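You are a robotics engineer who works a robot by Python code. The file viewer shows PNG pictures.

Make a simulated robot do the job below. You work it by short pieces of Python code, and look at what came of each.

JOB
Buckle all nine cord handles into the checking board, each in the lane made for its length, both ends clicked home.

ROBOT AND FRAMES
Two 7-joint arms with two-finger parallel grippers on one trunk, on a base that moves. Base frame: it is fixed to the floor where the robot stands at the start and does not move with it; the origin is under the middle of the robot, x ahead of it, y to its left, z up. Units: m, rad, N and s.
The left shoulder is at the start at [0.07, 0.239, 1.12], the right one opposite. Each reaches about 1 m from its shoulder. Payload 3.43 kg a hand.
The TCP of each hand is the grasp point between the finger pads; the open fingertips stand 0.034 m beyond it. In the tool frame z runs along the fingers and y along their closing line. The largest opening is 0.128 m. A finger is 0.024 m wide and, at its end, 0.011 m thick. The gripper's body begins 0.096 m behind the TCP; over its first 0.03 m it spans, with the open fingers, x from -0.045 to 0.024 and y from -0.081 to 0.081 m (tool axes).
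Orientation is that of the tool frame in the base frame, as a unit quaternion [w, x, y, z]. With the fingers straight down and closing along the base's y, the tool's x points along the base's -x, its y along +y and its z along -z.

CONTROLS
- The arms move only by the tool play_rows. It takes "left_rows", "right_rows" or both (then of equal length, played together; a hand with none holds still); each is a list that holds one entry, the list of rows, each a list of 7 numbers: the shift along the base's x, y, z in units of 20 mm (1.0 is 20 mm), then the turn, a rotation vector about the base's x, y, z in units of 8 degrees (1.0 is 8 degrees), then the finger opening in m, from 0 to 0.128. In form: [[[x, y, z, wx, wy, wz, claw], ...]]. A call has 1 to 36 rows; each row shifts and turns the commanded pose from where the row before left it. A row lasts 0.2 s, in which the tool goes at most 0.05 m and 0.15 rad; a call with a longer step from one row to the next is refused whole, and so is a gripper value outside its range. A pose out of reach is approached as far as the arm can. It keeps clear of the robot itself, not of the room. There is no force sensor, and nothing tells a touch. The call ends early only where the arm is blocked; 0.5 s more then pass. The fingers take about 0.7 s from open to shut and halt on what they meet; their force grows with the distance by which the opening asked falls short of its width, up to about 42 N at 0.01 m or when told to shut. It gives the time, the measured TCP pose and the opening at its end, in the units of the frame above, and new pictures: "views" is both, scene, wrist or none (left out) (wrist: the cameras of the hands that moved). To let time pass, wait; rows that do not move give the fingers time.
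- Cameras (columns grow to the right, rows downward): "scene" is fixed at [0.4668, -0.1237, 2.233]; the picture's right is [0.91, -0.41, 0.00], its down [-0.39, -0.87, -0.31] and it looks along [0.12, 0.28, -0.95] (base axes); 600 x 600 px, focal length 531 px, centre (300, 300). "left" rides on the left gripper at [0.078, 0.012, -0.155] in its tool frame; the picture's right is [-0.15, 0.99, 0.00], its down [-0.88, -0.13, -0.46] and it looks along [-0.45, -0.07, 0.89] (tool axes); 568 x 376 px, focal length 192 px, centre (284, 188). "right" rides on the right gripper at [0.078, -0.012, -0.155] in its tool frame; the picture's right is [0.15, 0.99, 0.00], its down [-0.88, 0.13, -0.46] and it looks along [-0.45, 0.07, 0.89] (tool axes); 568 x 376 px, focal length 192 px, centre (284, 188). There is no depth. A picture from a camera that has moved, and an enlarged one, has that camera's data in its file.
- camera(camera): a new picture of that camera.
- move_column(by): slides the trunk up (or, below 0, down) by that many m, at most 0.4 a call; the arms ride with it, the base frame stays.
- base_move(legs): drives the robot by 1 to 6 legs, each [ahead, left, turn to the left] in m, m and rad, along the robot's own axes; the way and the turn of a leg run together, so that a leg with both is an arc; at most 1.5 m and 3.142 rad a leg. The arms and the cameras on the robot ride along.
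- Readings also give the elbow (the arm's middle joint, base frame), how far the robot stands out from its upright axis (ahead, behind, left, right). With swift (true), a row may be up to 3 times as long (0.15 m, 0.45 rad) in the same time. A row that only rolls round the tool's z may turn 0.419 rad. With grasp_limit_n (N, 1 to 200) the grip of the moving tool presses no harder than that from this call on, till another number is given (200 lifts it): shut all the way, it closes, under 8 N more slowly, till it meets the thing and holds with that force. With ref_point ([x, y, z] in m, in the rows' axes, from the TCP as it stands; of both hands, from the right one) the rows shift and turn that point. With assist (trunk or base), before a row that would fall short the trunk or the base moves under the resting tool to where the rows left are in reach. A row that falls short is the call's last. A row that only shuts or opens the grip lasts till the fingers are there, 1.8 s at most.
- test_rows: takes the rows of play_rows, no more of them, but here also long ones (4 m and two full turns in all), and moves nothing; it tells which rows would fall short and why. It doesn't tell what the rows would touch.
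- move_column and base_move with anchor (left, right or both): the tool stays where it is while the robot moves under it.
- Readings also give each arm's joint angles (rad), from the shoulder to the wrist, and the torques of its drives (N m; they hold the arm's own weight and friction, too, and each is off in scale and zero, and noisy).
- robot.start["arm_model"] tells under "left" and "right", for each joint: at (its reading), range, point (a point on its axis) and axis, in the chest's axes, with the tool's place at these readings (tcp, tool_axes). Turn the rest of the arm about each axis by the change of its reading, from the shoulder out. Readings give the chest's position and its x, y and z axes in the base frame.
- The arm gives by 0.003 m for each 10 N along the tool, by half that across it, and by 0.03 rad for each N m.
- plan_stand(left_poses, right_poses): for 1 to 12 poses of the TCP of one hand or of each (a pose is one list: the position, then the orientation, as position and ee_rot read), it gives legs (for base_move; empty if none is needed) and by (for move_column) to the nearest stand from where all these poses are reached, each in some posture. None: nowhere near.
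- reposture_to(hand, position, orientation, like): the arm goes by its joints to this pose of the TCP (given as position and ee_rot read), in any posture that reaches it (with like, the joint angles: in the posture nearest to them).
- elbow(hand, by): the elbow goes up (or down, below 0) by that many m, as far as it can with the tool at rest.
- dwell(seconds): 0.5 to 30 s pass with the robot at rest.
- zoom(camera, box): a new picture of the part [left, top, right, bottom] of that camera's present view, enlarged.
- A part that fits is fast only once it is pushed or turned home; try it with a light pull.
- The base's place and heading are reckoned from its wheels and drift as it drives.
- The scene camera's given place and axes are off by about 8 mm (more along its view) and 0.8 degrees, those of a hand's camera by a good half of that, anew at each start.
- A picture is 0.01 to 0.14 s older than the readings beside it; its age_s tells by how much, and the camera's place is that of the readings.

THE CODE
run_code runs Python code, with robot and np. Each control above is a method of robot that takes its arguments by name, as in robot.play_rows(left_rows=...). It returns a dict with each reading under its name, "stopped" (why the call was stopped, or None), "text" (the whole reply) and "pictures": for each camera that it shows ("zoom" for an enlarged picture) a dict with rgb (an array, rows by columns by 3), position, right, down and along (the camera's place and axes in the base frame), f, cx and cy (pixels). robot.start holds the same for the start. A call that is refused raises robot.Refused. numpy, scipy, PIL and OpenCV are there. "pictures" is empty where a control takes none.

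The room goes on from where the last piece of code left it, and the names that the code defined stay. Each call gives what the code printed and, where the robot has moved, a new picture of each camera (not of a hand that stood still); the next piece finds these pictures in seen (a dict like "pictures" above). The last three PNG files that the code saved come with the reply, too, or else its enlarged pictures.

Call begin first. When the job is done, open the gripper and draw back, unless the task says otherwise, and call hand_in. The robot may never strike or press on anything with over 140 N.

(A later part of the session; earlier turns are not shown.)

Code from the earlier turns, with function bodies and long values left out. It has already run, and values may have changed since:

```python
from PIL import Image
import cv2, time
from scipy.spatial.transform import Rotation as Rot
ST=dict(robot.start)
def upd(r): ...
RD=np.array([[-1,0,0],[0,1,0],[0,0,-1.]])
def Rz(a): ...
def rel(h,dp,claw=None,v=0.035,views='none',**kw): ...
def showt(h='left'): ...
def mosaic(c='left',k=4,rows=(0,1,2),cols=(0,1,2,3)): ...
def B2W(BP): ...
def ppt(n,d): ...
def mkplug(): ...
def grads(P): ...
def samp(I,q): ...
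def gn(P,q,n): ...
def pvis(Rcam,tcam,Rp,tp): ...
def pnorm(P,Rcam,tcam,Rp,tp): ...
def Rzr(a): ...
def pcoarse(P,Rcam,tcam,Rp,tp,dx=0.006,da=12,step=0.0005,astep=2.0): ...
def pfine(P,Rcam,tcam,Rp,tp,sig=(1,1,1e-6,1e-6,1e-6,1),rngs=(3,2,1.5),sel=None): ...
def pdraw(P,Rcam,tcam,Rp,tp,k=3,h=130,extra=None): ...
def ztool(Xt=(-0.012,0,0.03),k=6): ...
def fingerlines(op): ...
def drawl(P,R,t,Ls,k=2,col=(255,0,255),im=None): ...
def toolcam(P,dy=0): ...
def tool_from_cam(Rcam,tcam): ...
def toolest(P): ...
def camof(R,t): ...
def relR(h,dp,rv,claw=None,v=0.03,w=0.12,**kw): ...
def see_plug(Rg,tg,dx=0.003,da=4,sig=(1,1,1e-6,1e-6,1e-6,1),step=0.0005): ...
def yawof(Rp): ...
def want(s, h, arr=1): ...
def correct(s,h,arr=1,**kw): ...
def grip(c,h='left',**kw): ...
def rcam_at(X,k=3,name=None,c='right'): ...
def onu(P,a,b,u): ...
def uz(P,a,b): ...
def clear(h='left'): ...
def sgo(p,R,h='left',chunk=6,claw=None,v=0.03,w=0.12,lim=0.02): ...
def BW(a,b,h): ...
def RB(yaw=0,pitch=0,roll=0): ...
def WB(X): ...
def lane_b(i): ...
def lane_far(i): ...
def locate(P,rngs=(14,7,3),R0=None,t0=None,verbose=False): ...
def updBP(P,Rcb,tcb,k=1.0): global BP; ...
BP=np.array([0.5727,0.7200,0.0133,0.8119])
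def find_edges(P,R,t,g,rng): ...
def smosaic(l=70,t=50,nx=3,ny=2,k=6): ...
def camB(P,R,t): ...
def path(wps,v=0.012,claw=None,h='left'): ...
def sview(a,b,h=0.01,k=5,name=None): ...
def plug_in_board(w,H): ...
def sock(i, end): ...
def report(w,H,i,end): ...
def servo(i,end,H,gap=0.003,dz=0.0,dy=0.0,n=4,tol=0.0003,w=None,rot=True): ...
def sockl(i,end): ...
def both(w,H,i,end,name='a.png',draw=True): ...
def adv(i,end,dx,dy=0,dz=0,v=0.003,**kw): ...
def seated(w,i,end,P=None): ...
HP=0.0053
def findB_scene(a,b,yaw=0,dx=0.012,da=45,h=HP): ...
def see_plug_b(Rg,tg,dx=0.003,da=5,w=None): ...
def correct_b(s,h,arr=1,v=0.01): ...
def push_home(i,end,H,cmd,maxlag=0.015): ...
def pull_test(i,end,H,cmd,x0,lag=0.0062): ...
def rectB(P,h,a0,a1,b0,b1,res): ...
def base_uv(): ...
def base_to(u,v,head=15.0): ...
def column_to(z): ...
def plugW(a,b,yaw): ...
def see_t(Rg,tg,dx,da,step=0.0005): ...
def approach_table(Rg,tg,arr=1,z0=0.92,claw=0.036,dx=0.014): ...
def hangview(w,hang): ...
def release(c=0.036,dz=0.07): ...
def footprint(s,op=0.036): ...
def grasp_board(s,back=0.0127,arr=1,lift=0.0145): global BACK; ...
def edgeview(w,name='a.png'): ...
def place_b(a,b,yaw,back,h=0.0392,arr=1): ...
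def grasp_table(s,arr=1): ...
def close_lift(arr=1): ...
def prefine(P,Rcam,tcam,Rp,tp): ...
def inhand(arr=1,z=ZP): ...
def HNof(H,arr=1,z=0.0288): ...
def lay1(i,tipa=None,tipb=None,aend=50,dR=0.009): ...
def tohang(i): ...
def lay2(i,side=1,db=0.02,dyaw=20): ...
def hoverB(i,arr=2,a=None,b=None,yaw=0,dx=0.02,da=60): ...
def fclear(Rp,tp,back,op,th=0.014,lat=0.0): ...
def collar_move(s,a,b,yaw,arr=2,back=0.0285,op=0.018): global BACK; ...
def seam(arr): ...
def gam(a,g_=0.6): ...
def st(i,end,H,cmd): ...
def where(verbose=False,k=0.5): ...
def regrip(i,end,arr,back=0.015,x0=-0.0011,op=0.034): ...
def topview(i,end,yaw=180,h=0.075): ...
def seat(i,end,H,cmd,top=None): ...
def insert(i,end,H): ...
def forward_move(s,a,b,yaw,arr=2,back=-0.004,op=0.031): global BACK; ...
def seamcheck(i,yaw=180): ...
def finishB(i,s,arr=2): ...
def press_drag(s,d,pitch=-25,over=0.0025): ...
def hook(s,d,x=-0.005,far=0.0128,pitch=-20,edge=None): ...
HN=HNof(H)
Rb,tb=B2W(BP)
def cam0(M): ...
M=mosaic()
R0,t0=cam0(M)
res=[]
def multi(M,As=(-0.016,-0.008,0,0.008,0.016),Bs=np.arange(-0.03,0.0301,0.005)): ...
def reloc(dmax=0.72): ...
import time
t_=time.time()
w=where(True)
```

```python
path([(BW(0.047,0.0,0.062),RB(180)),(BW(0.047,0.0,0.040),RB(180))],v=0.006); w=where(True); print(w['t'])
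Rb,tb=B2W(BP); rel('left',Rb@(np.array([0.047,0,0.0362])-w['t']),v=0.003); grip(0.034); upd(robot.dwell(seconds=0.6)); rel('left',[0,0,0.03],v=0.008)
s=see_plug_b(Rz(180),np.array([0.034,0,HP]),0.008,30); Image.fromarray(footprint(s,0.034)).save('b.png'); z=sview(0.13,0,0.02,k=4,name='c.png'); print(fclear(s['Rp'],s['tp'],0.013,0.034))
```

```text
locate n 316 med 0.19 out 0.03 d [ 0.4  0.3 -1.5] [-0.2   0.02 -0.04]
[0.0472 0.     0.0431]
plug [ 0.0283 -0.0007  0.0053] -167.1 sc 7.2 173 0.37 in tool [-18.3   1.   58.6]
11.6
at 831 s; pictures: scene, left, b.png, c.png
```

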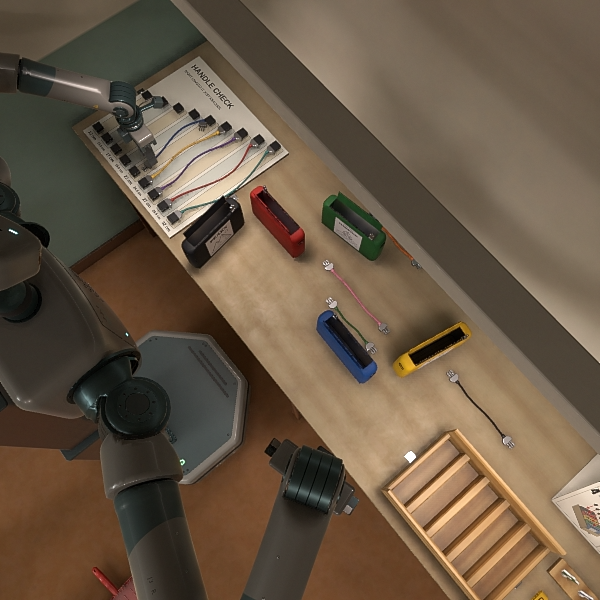

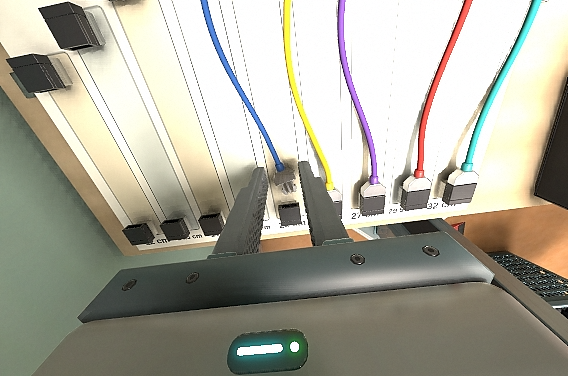

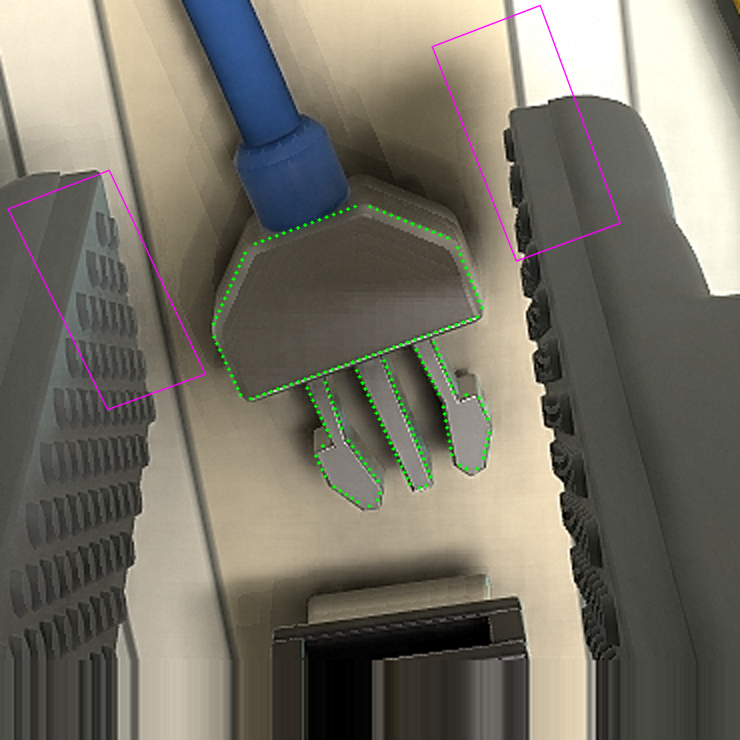

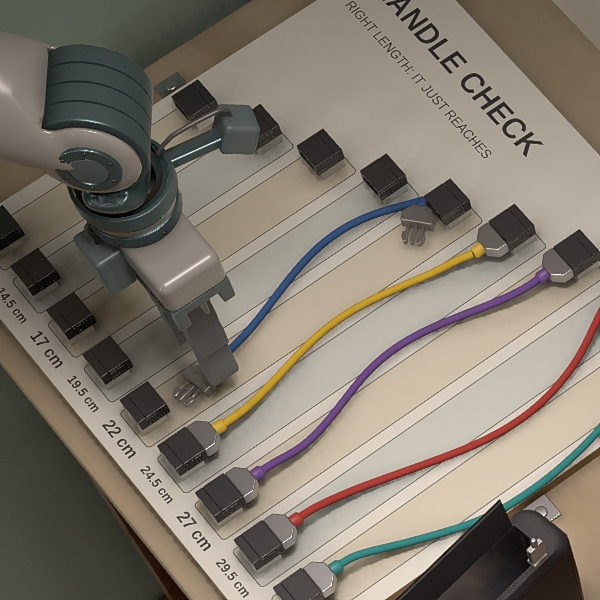

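```python
H=grasp_board(s,back=0.013,arr=1)
if H is not None:
    HN=HNof(H,arr=1,z=H['z']); print(HN['t']); ok=insert(4,0,HN); print(ok)
z=sview(0.13,0,0.02,k=4,name='c.png')
```

```text
plug [ 0.0278 -0.0007  0.0053] -167.1 sc 7.2 161 0.48 in tool [-13.    0.3  42.9]
plug [ 0.0277 -0.0007  0.0053] -166.7 sc 7.2 152 0.45 in tool [-12.6  -0.2  32.1]
plug [ 0.0277 -0.0007  0.0053] -166.8 sc 7.2 154 0.57 in tool [-12.8  -0.1  29. ]
opening 0.0249 plug z in tool 29.03
inhand [-13.09   0.03  28.6 ] yaw -0.12 (edge fit y 0.08 yaw -0.72 ) sc 6.5
inhand [-13.07   0.02  28.6 ] yaw -0.12 (edge fit y 0.22 yaw -1.02 ) sc 7.1
inhand [-13.07   0.01  28.6 ] yaw -0.08 (edge fit y 0.21 yaw -0.98 ) sc 7.0
[-0.0133  0.      0.029 ]
face [-27.67   1.8   -1.37] tip [-11.11   5.68  -1.43] rot [-0.07  0.21 13.17] n 272 0.11
face [-24.22  -0.71   1.24] tip [-7.22 -0.56  1.21] rot [-0.06  0.11  0.52] n 329 0.16
face [-24.22  -0.71   1.24] tip [-7.22 -0.56  1.21] rot [-0.06  0.11  0.52] n 329 0.16
face [-20.21  -0.18  -0.26] tip [-3.21 -0.25 -0.28] rot [-0.08  0.06 -0.25] n 316 0.17
face [-20.21  -0.18  -0.26] tip [-3.21 -0.25 -0.28] rot [-0.08  0.06 -0.25] n 316 0.17
face [-14.6   -0.03  -0.1 ] tip [ 2.4  -0.11 -0.16] rot [-0.06  0.19 -0.26] n 314 0.18
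cmd 7.5 [2.51, 2.76] face [-1.03  0.44  0.08] tip [15.96  0.33 -0.21] rot [ 0.12  0.97 -0.36] n 315 0.18
cmd 10.5 [3.1, 3.49] face [-0.94  0.42  0.09] tip [16.05  0.34 -0.23] rot [ 0.16  1.07 -0.29] n 311 0.17
HOME
True
at 841 s; pictures: scene, left, a.png, c.png
```

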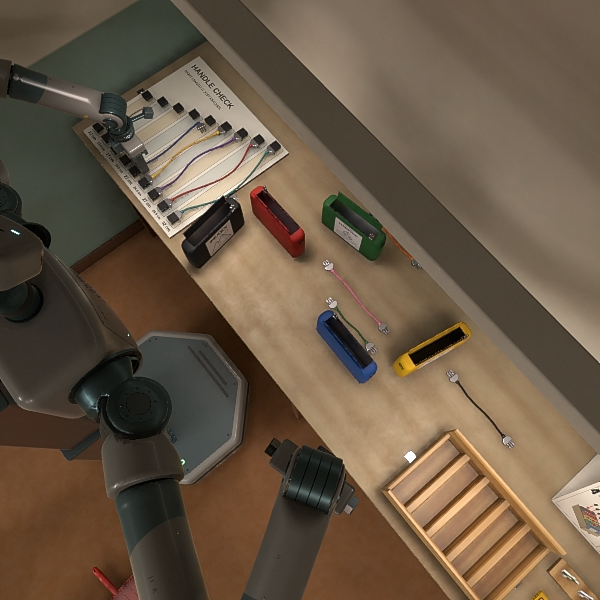

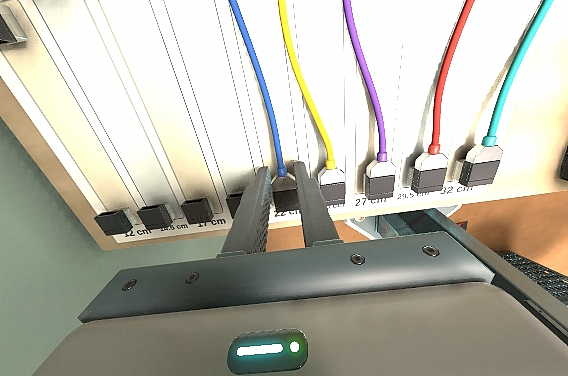

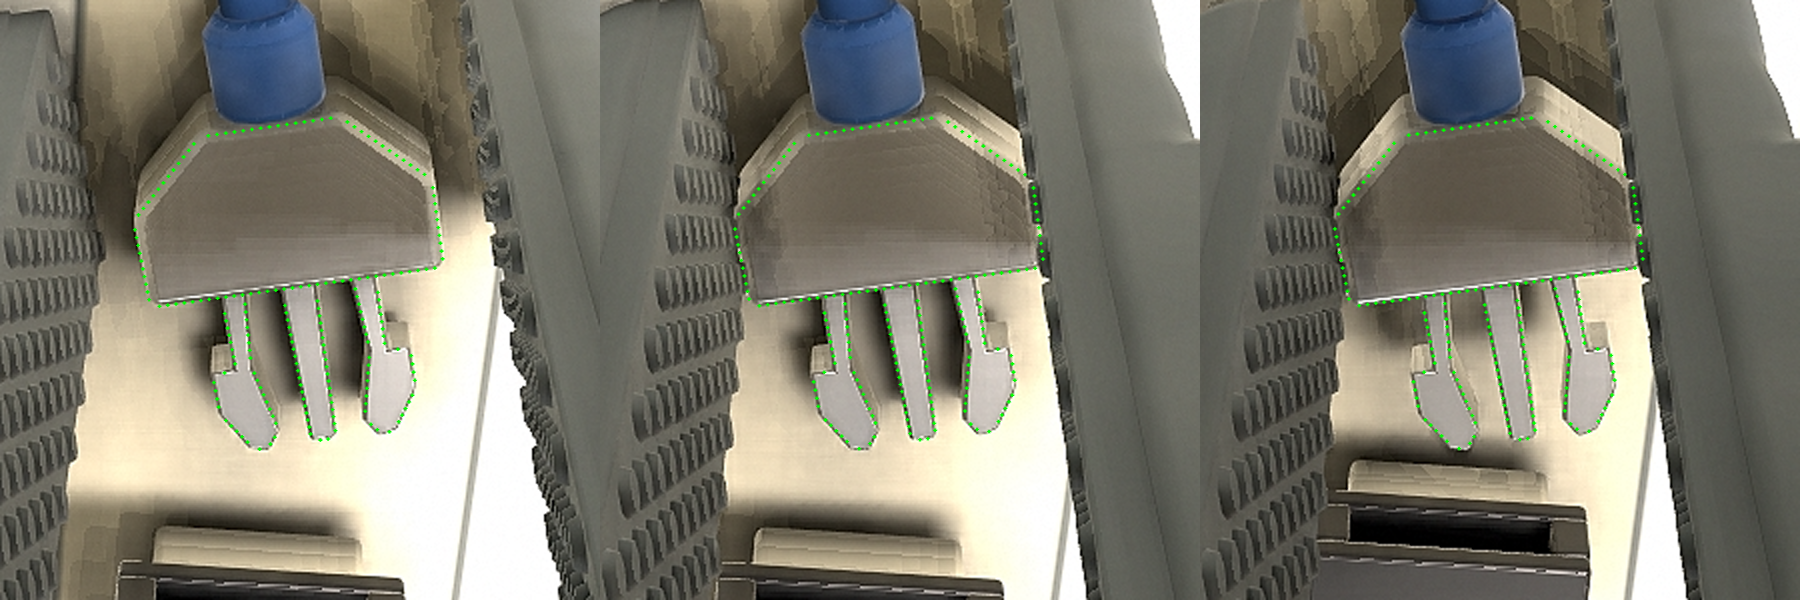

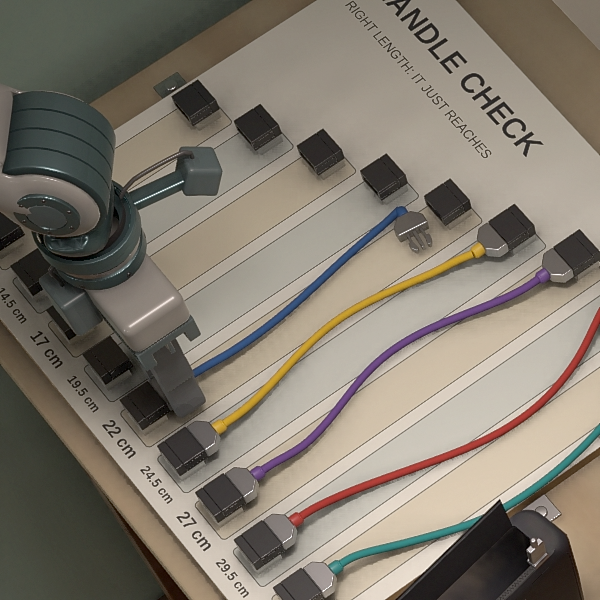

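```python
release(0.034,0.07)
Rp,tp,im=findB_scene(0.222,-0.005,-90,dx=0.015,da=30); Image.fromarray(im).save('c.png'); print(tp,np.degrees(yawof(Rp)))
for back,op in((0.013,0.034),(-0.004,0.031),(0.0,0.031),(0.004,0.031)): print(back,op,fclear(Rp,tp,back,op))
```

```text
scene plug [0.2366 0.0028 0.0053] -96.0 5.5
[0.2366 0.0028 0.0053] -96.0
0.013 0.034 0.0
-0.004 0.031 0.0
0.0 0.031 0.0
0.004 0.031 0.0
at 843 s; pictures: scene, left, c.png
```

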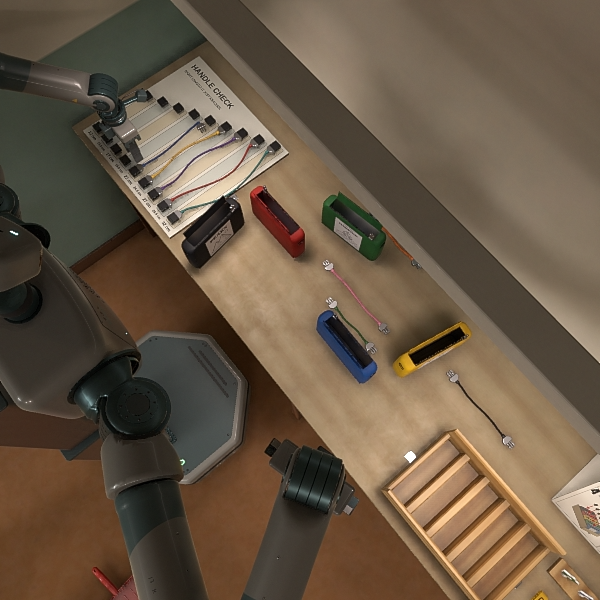

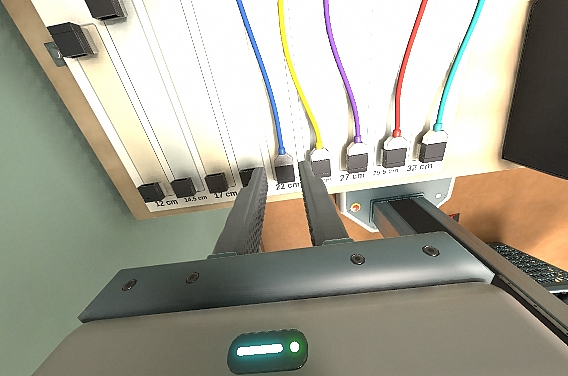

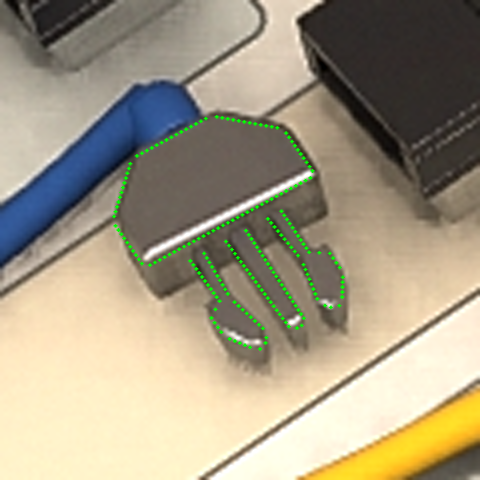

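```python
def brect(P,h,a0,a1,b0,b1,res=0.0002):
    As=np.arange(a1,a0,-res); Bs=np.arange(b1,b0,-res); A,B=np.meshgrid(As,Bs,indexing='ij')
    d=np.stack([A,B,np.full_like(A,h)],-1)-P['position']; w_=d@P['along']
    mx=(P['cx']+P['f']*(d@P['right'])/w_-0.5).astype(np.float32); my=(P['cy']+P['f']*(d@P['down'])/w_-0.5).astype(np.float32)
    im=cv2.remap(P['rgb'],mx,my,cv2.INTER_LINEAR).copy(); raw=im.copy()
    for a in np.arange(np.ceil(a0*100)/100,a1,0.01):
        y=int((a1-a)/res); im[y:y+1,:12]=(255,0,255); cv2.putText(im,'%.2f'%a,(14,y+4),0,0.35,(200,0,200),1)
    for b in np.arange(np.ceil(b0*100)/100,b1,0.01):
        x=int((b1-b)/res); im[:12,x:x+1]=(255,0,255); cv2.putText(im,'%.2f'%b,(x-14,24),0,0.35,(200,0,200),1)
    return im,raw,As,Bs
sgo(BW(0.15,0.02,0.11),RB(180),v=0.02); w=where(True); P=camB(w['M'],w['Rc'],w['tc'])
im,raw,As,Bs=brect(P,0.003,0.15,0.29,-0.06,0.09); Image.fromarray(im).save('a.png')
m=(raw[...,2].astype(int)-raw[...,0]>45)
for a in(0.18,0.19,0.2,0.21,0.22):
    k=np.argmin(abs(As-a)); sel=m[k]&(Bs>0)&(Bs<0.05); print(a,Bs[sel].mean().round(4),sel.sum()*0.2)
```

```text
locate n 309 med 0.08 out 0.04 d [ 1.9 -0.5 -0. ] [-0.22 -0.17 -0.  ]
0.18 0.0196 5.4
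0.19 0.0212 5.4
0.2 0.0225 5.6000000000000005
0.21 0.0237 5.6000000000000005
0.22 0.0246 5.4
at 846 s; pictures: scene, left, a.png
```

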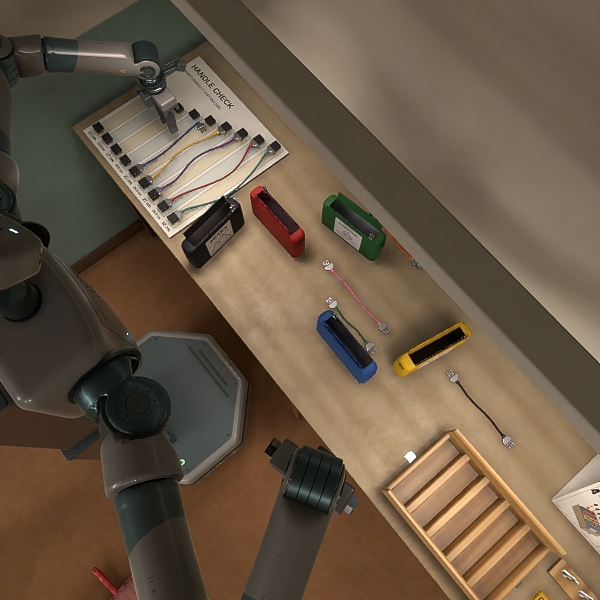

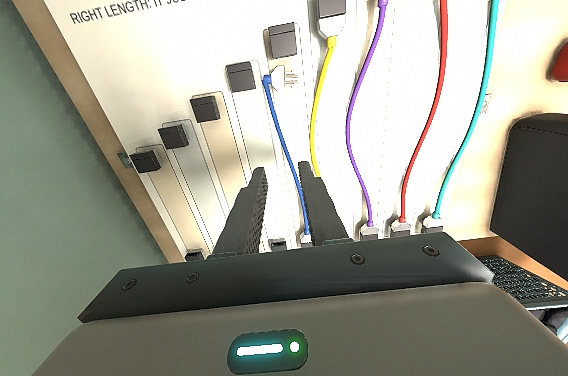

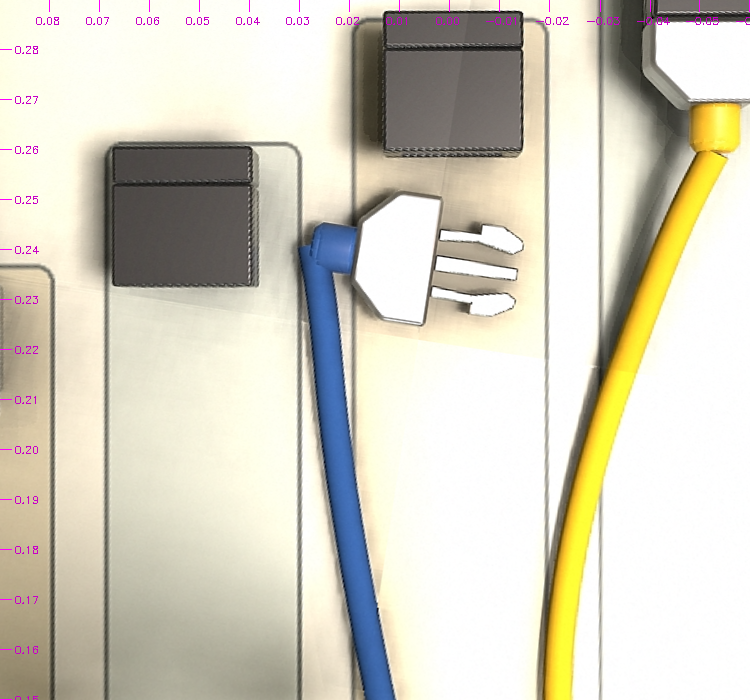

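```python
def gotoB(a,b,h,yaw,v=0.01,n=2):
    for k in range(n):
        w=where(); Rb,tb=B2W(BP); dp=np.array([a,b,h])-w['t']; rv=Rot.from_matrix(Rz(yaw)@RD@w['R'].T).as_rotvec()
        if np.abs(dp).max()<0.0004 and np.abs(rv).max()<0.008: break
        relR('left',Rb@dp,Rb@rv*(np.abs(rv).max()>0.005),v=v)
    return w
sgo(BW(0.195,0.0218,0.065),RB(187.5),claw=0.018,v=0.015); gotoB(0.195,0.0218,0.046,187.5,n=1); gotoB(0.195,0.0218,0.0348,187.5,v=0.005,n=2)
grip(0.0,grasp_limit_n=12); print('opening',ST['left_opening']); rel('left',[0,0,0.0015],v=0.003)
path([(BW(0.175,0.031,0.0365),RB(172)),(BW(0.155,0.036,0.0365),RB(160))],v=0.005)
z=sview(0.17,0,0.02,k=5,name='c.png'); w=where(True); P=camB(w['M'],w['Rc'],w['tc'])
im,raw,As,Bs=brect(P,0.003,0.15,0.29,-0.06,0.09); Image.fromarray(im).save('a.png')
```

```text
opening 0.0053
locate n 264 med 0.2 out 0.05 d [-0.8 -0.1 -0.7] [-0.19  0.   -0.05]
at 854 s; pictures: scene, left, c.png, a.png
```

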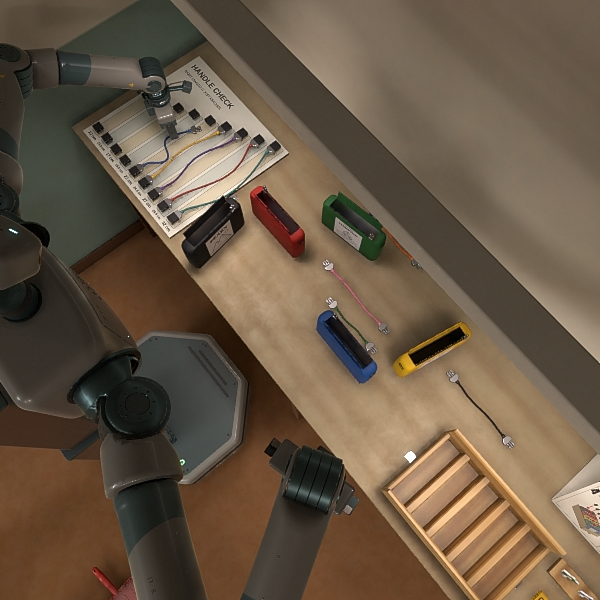

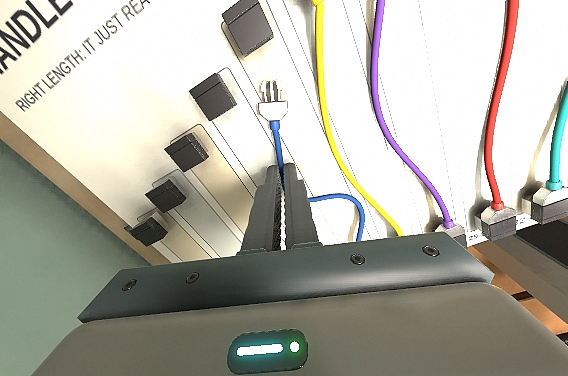

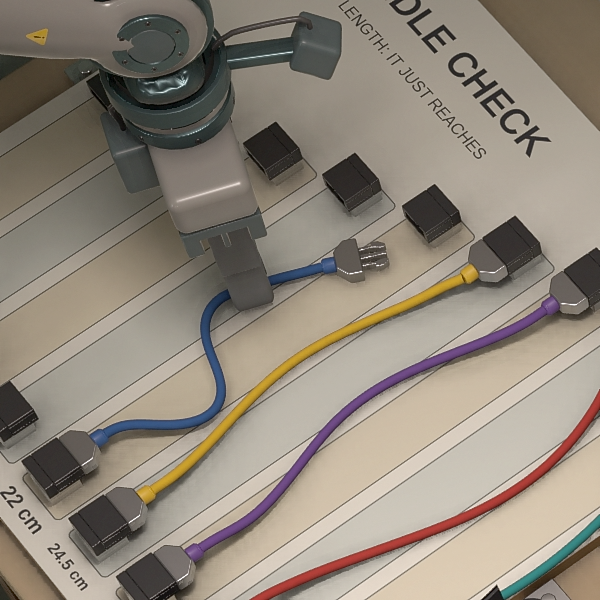

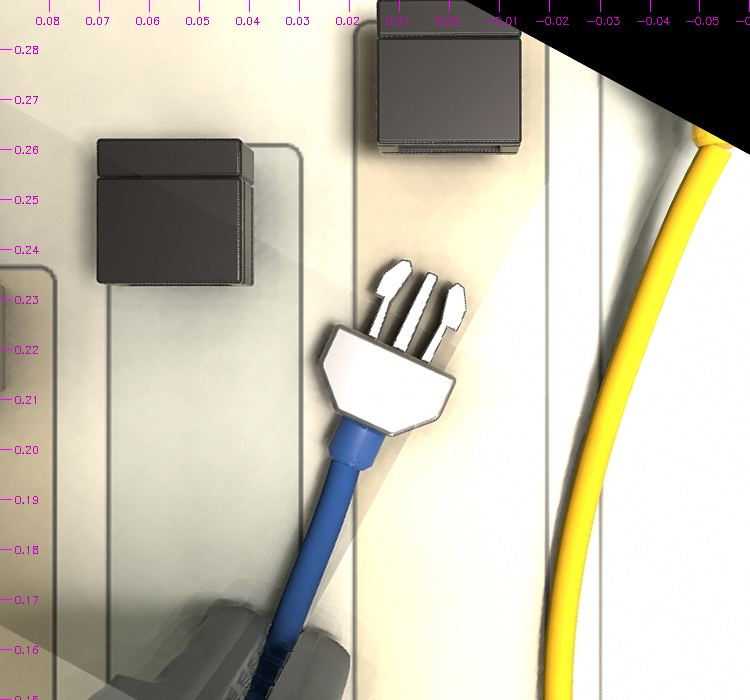

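```python
path([(BW(0.160,0.032,0.0352),RB(161))],v=0.003); grip(0.018,grasp_limit_n=200); upd(robot.dwell(seconds=0.8)); rel('left',[0,0,0.05],v=0.01); grip(0.034)
s=hoverB(4,a=0.225,b=0.008,yaw=-22,dx=0.015,da=50); print(fclear(s['Rp'],s['tp'],0.013,0.034)); z=sview(0.17,0,0.02,k=5,name='c.png')
```

```text
scene plug [0.2154 0.0242 0.0053] 0.0 2.7
left uvz [0.7892 0.7271 0.8961] rv [ -0.73  -0.08 179.13] open 0.0342 q [ 1.194  1.042 -1.559  1.379 -1.705  1.216  0.347] elb [0.4795 0.8079 1.251 ]
plug [0.2159 0.0258 0.0053] -5.4 sc 2.2 52 0.49 in tool [13.2 -1.9 80.7]
14.1
at 860 s; pictures: scene, left, b.png, c.png
```

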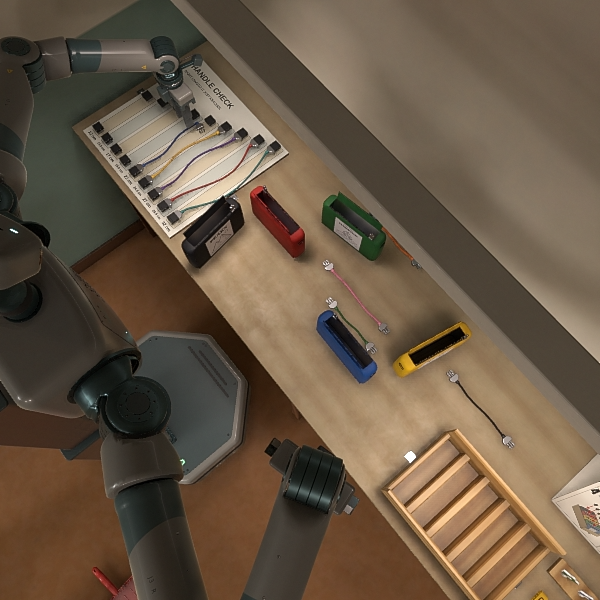

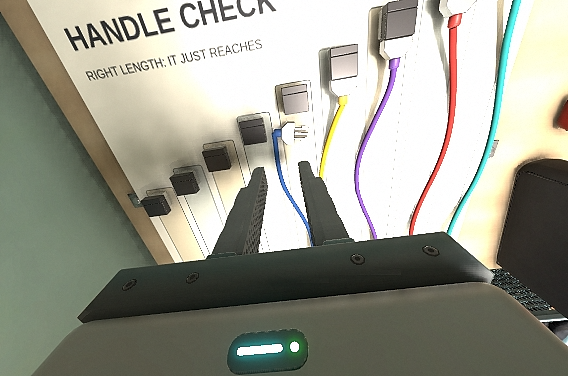

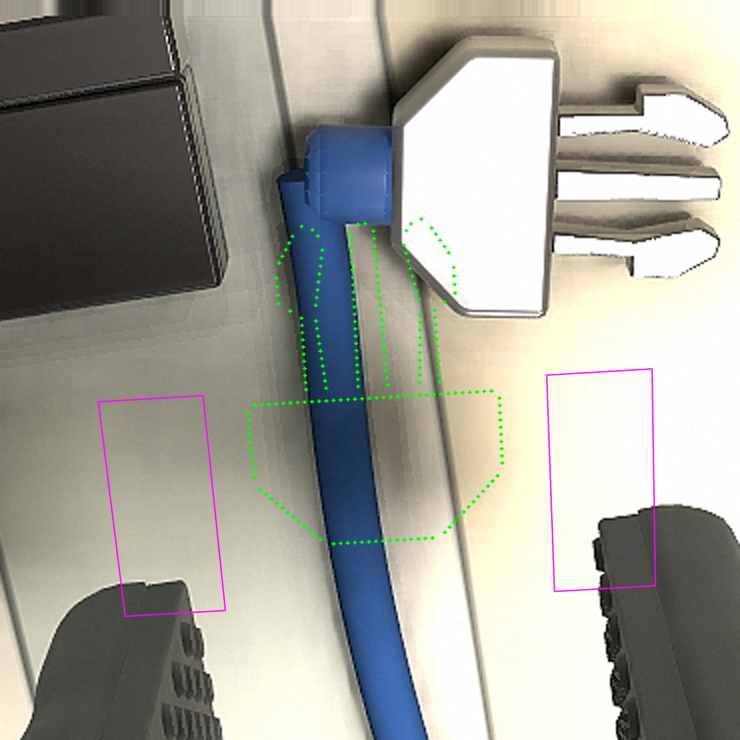

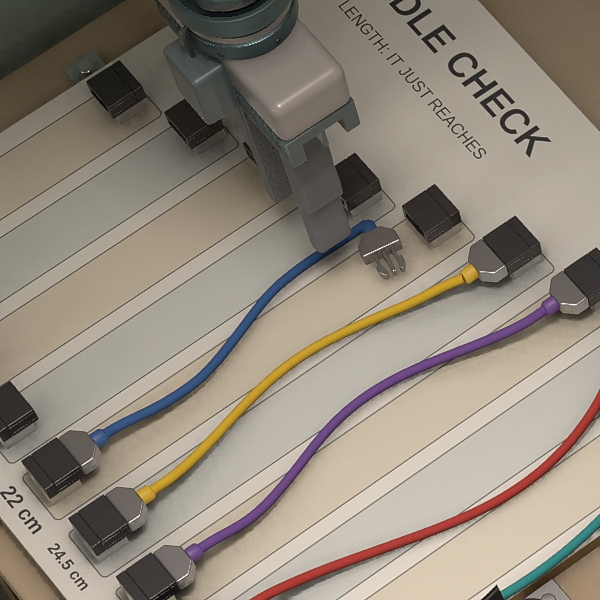

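```python
sgo(BW(0.10,0.08,0.16),RB(180),v=0.02)
z1=sview(0.03,-0.10,0.02,k=6)['rgb']; z2=sview(0.28,-0.11,0.02,k=6)['rgb']
Image.fromarray(gam(np.hstack([z1,z2]),0.7)).save('a.png')
z3=sview(0.22,-0.76,-0.01,k=5)['rgb']; z4=sview(0.30,-1.16,-0.01,k=5)['rgb']; z5=sview(0.44,-0.65,-0.01,k=5)['rgb']
Image.fromarray(gam(np.hstack([z3,z4,z5]),0.7)).save('b.png')
```

```text
at 863 s; pictures: scene, left, a.png, b.png
```

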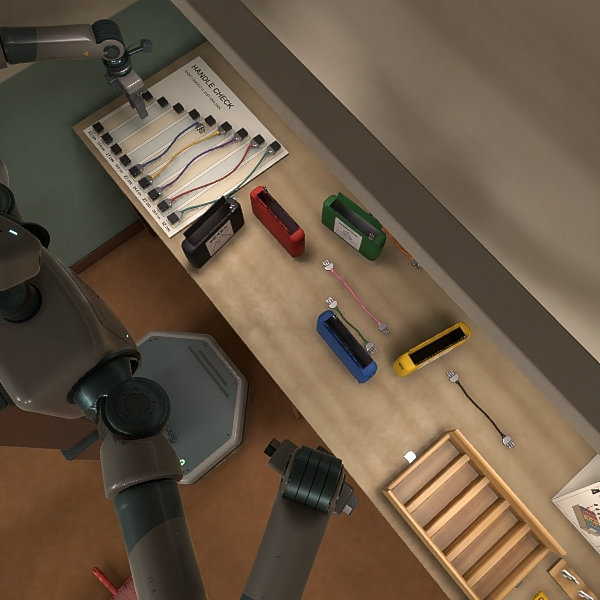

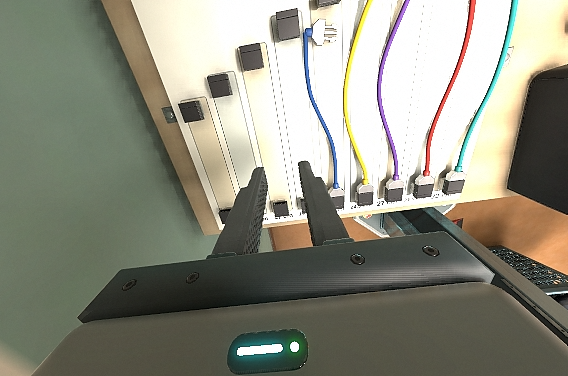

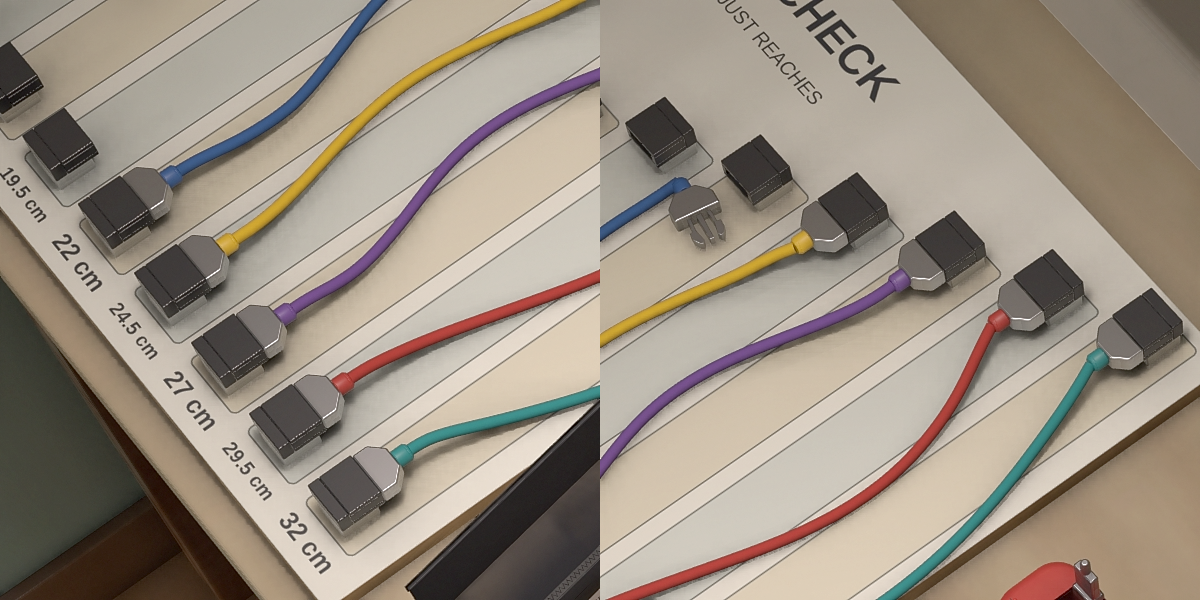

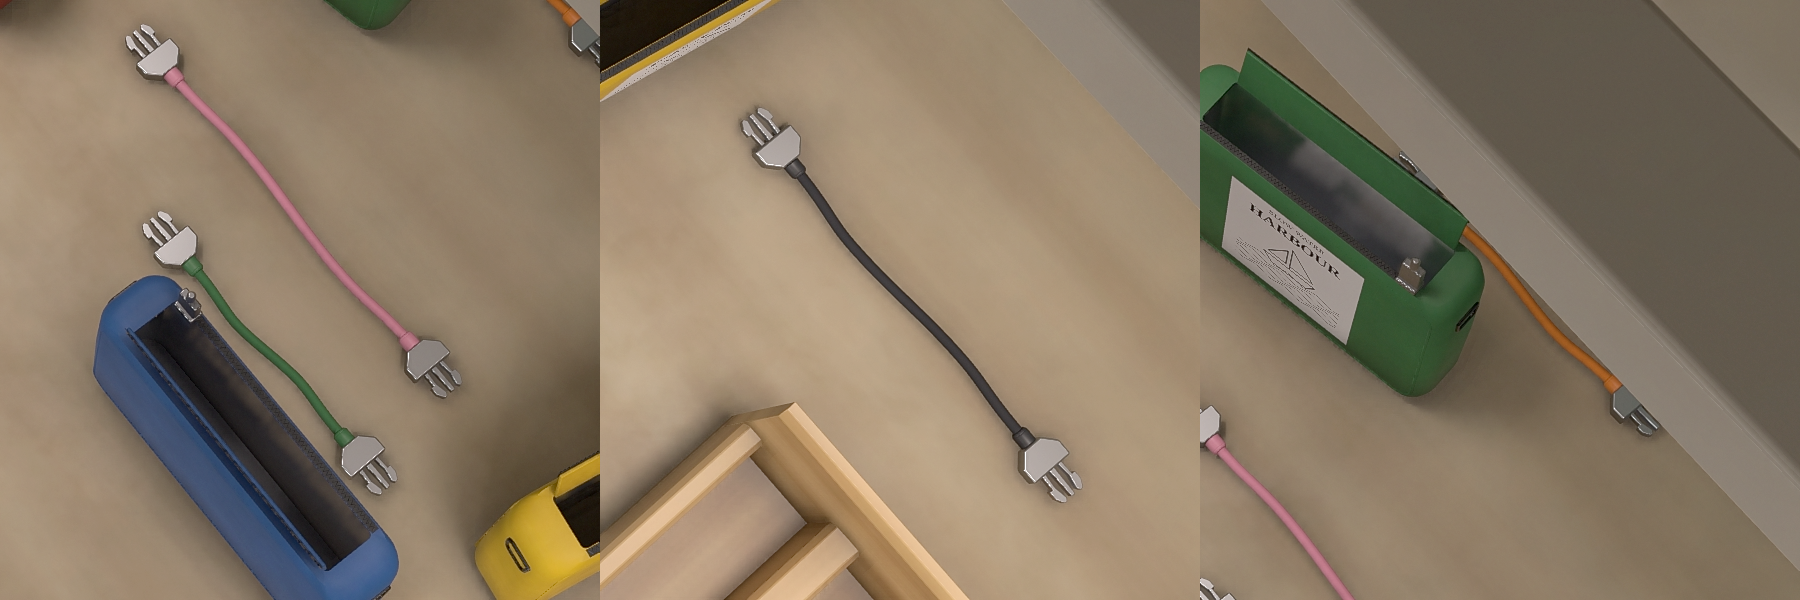

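```python
from scipy.optimize import minimize
def elastica(L,p0,h0,p1,side=1,N=44,clamp=True):
    ds=L/N; s_=(np.arange(N)+0.5)/N
    th0=np.arctan2(p1[1]-p0[1],p1[0]-p0[0])+side*0.5*np.cos(np.pi*s_)
    def E(th): return (np.diff(th)**2).sum()+(2*(th[0]-h0)**2 if clamp else 0)
    def c(th): return np.array([ds*np.cos(th).sum()-(p1[0]-p0[0]),ds*np.sin(th).sum()-(p1[1]-p0[1])])*100
    r=minimize(E,th0,constraints=dict(type='eq',fun=c),method='SLSQP',options=dict(maxiter=500,ftol=1e-10)); th=r.x
    X=np.vstack([p0,np.array(p0)+np.cumsum(np.stack([np.cos(th),np.sin(th)],1)*ds,0)]); return X,th
sgo(BW(0.09,0.02,0.16),RB(180),v=0.02); w=where(True); P=camB(w['M'],w['Rc'],w['tc'])
im,raw,As,Bs=brect(P,0.003,0.0,0.29,-0.06,0.09,0.0003); Image.fromarray(im).save('a.png')
m=(raw[...,2].astype(int)-raw[...,0]>45); pts=[]
for a in np.arange(0.04,0.235,0.01):
    k=np.argmin(abs(As-a)); sel=m[k]&(Bs>-0.015)&(Bs<0.05)
    if sel.sum()>5: pts.append((a,Bs[sel].mean()))
print(np.array(pts).round(4).tolist())
for ca,cb in((0.235,0.02),(0.225,0.012),(0.215,0.007),(0.205,0.005),(0.197,0.004)):
    X,th=elastica(0.22,(0.026,0),0,(ca,cb)); print(ca,cb,[ (X[k].round(3).tolist(),round(np.degrees(th[k-1:k+1].mean()))) for k in(28,32,36)],'max b',X[:,1].max().round(3),'end',round(np.degrees(th[-1])))
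```

```text
locate n 386 med 0.11 out 0.04 d [-1.5 -0.2 -1. ] [-0.03 -0.    0.08]
[[0.04, 0.0], [0.05, -0.0001], [0.06, -0.0019], [0.07, -0.0013], [0.08, -0.0003], [0.09, 0.0014], [0.1, 0.0042], [0.11, 0.0075], [0.12, 0.0114], [0.13, 0.0155], [0.14, 0.0194], [0.15, 0.0231], [0.16, 0.0264], [0.17, 0.0287], [0.18, 0.0297], [0.19, 0.0305], [0.2, 0.0305], [0.21, 0.0302], [0.22, 0.0296], [0.23, 0.029]]
0.235 0.02 [([0.159, 0.041], 3), ([0.179, 0.04], -8), ([0.198, 0.036], -17)] max b 0.041 end -26
0.225 0.012 [([0.155, 0.048], -2), ([0.175, 0.044], -17), ([0.193, 0.036], -30)] max b 0.048 end -42
0.215 0.007 [([0.152, 0.053], -5), ([0.172, 0.048], -24), ([0.189, 0.037], -39)] max b 0.053 end -53
0.205 0.005 [([0.149, 0.057], -8), ([0.168, 0.051], -29), ([0.184, 0.039], -47)] max b 0.058 end -63
0.197 0.004 [([0.147, 0.061], -10), ([0.165, 0.054], -33), ([0.18, 0.04], -53)] max b 0.061 end -70
at 864 s; pictures: scene, left, a.png
```

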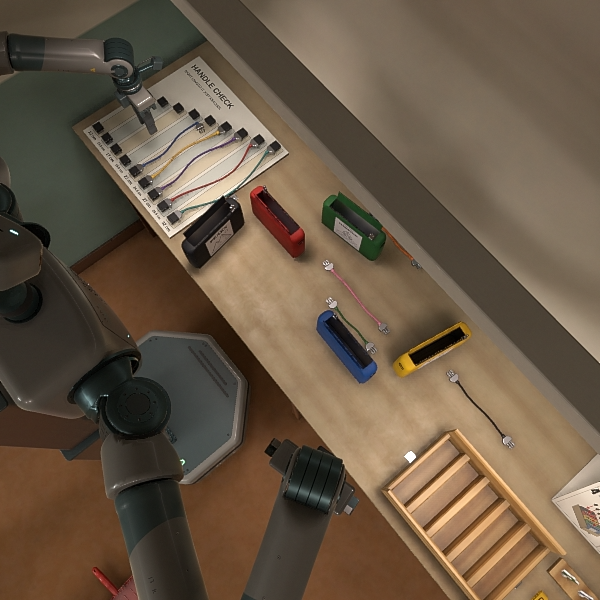

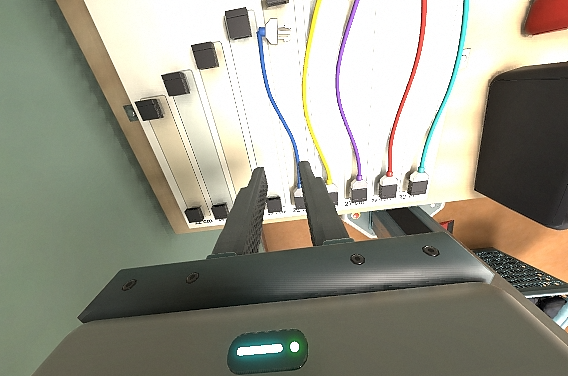

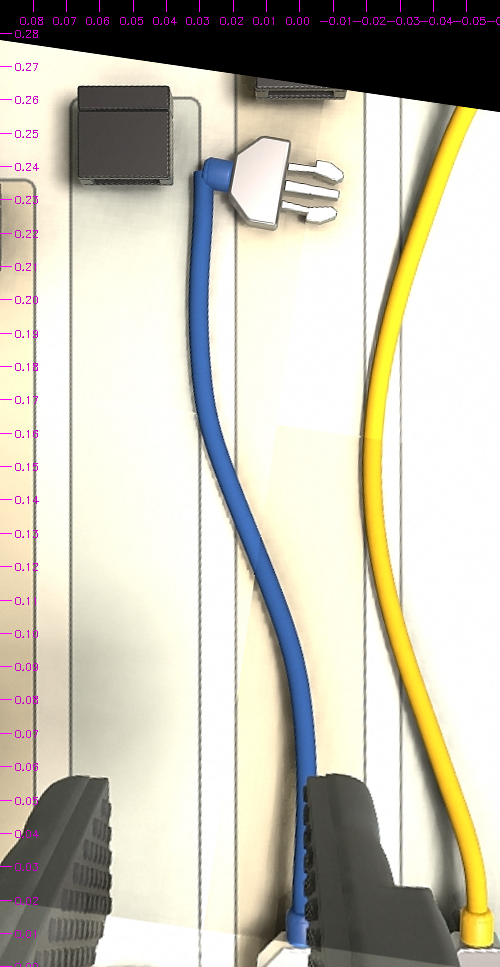

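```python
def pinchpose(L,ca,cb,d=0.039,b0=0):
    X,th=elastica(L,(0.026,b0),0,(ca,cb)); k=int(round(44*(L-d)/L)); return X[k],np.degrees(th[k-1:k+1].mean())
def lookB(a0=0.15,a1=0.29,b0=-0.06,b1=0.09,name='a.png'):
    w=where(); P=camB(w['M'],w['Rc'],w['tc']); im,raw,As,Bs=brect(P,0.005,a0,a1,b0,b1); Image.fromarray(im).save(name); return w
sgo(BW(0.200,0.0305,0.065),RB(180),claw=0.018,v=0.015); gotoB(0.2,0.0305,0.046,180,n=1); gotoB(0.2,0.0305,0.0348,180,v=0.005,n=2)
grip(0.0,grasp_limit_n=12); print('opening',ST['left_opening']); rel('left',[0,0,0.0015],v=0.003)
wps=[]
for ca,cb in((0.229,0.029),(0.217,0.027),(0.207,0.020)):
    X,y=pinchpose(0.218,ca,cb); print(X,y); wps.append((BW(X[0],X[1],0.0365),RB(180+y)))
path(wps,v=0.004); w=lookB(); z=sview(0.15,0,0.02,k=5,name='c.png')
```

```text
opening 0.0049
[0.193  0.0454] -17.529393000677626
[0.1859 0.0513] -28.797858020733063
[0.1813 0.05  ] -38.867390400532436
at 875 s; pictures: scene, left, a.png, c.png
```

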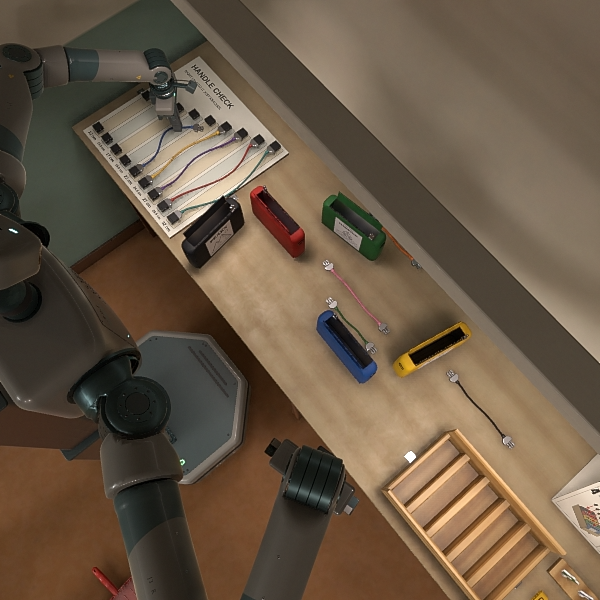

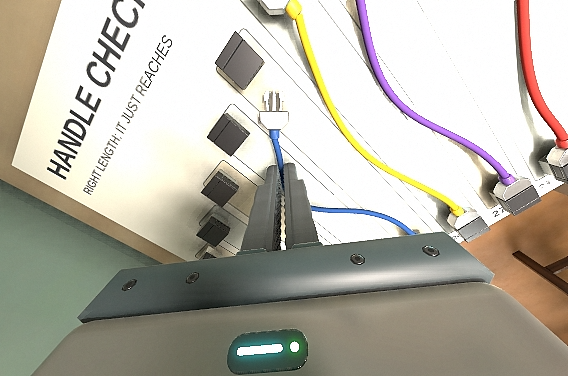

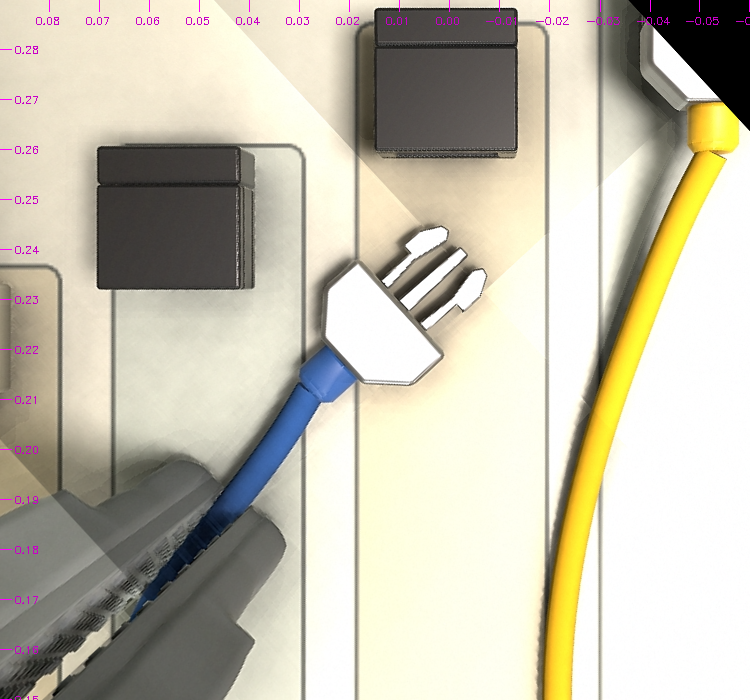

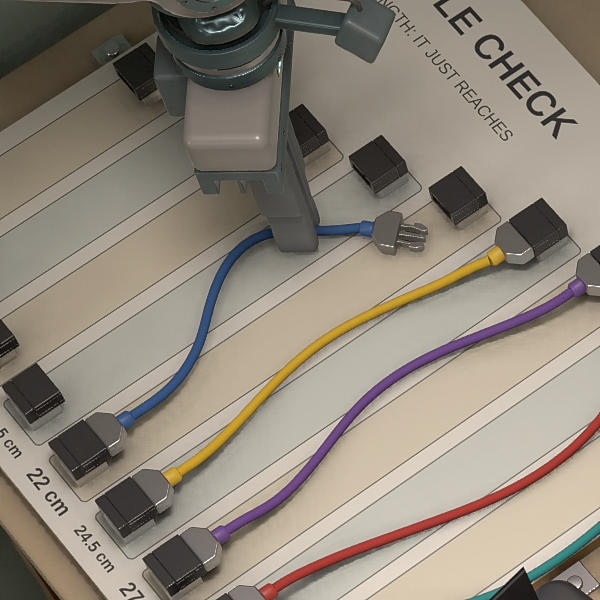

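```python
X,y=pinchpose(0.218,0.199,0.007); print(X,y)
path([(BW(X[0],X[1],0.0365),RB(180+y))],v=0.004); w=lookB(); z=sview(0.15,0,0.02,k=5,name='c.png')
```

```text
[0.1796 0.0414] -49.22549891813861
at 876 s; pictures: scene, left, a.png, c.png
```

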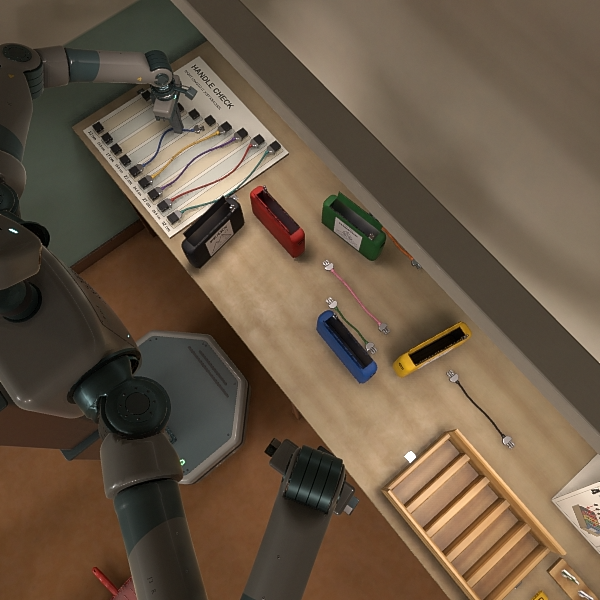

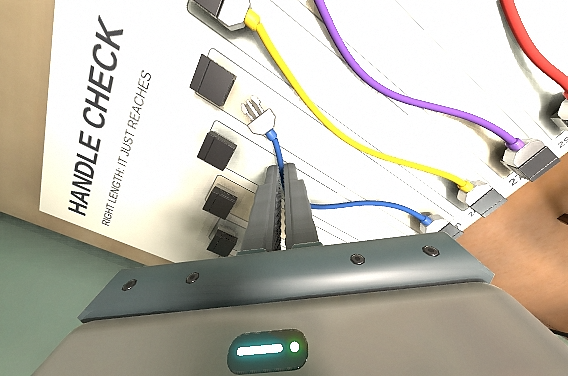

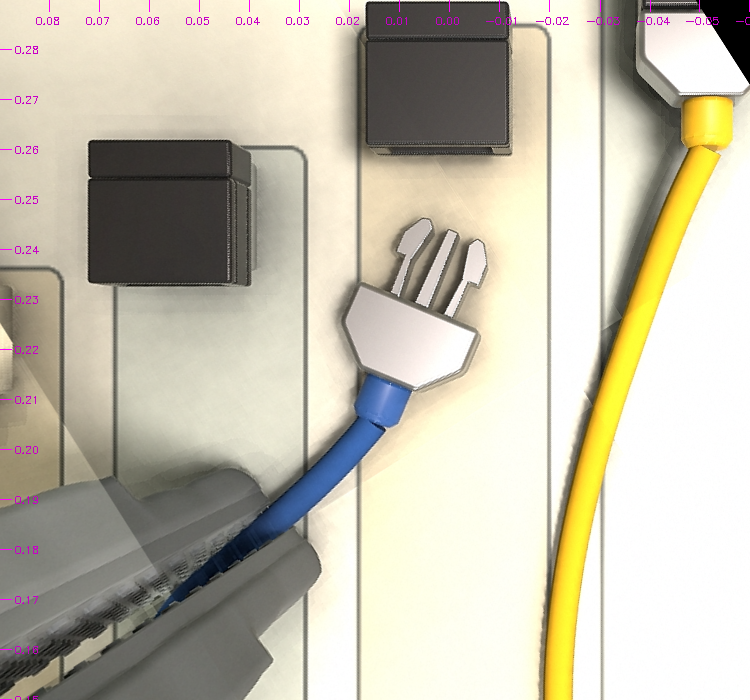

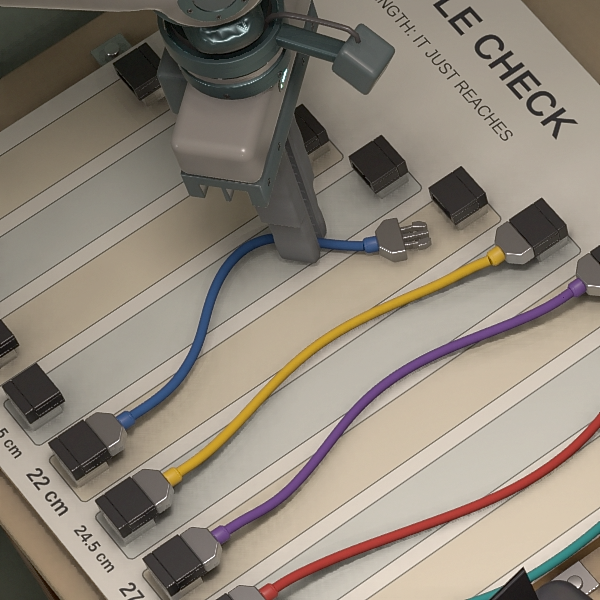

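```python
path([(BW(0.1775,0.0365,0.0352),RB(180-52))],v=0.003); w=lookB(name='c.png')
grip(0.012,grasp_limit_n=200); grip(0.018); rel('left',[0,0,0.045],v=0.012); 
sgo(BW(0.214,0.006,0.085),RB(170),claw=0.034,v=0.02); w=lookB()
s=see_plug_b(Rz(-10),np.array([0.229,0.003,HP]),0.007,24,w=w); Image.fromarray(footprint(s,0.034)).save('b.png'); print(fclear(s['Rp'],s['tp'],0.013,0.034))
```

```text
plug [0.2271 0.0038 0.0053] -5.7 sc 7.5 191 0.51 in tool [12.3 -1.2 79.2]
3.8
at 882 s; pictures: scene, left, c.png, a.png, b.png
```

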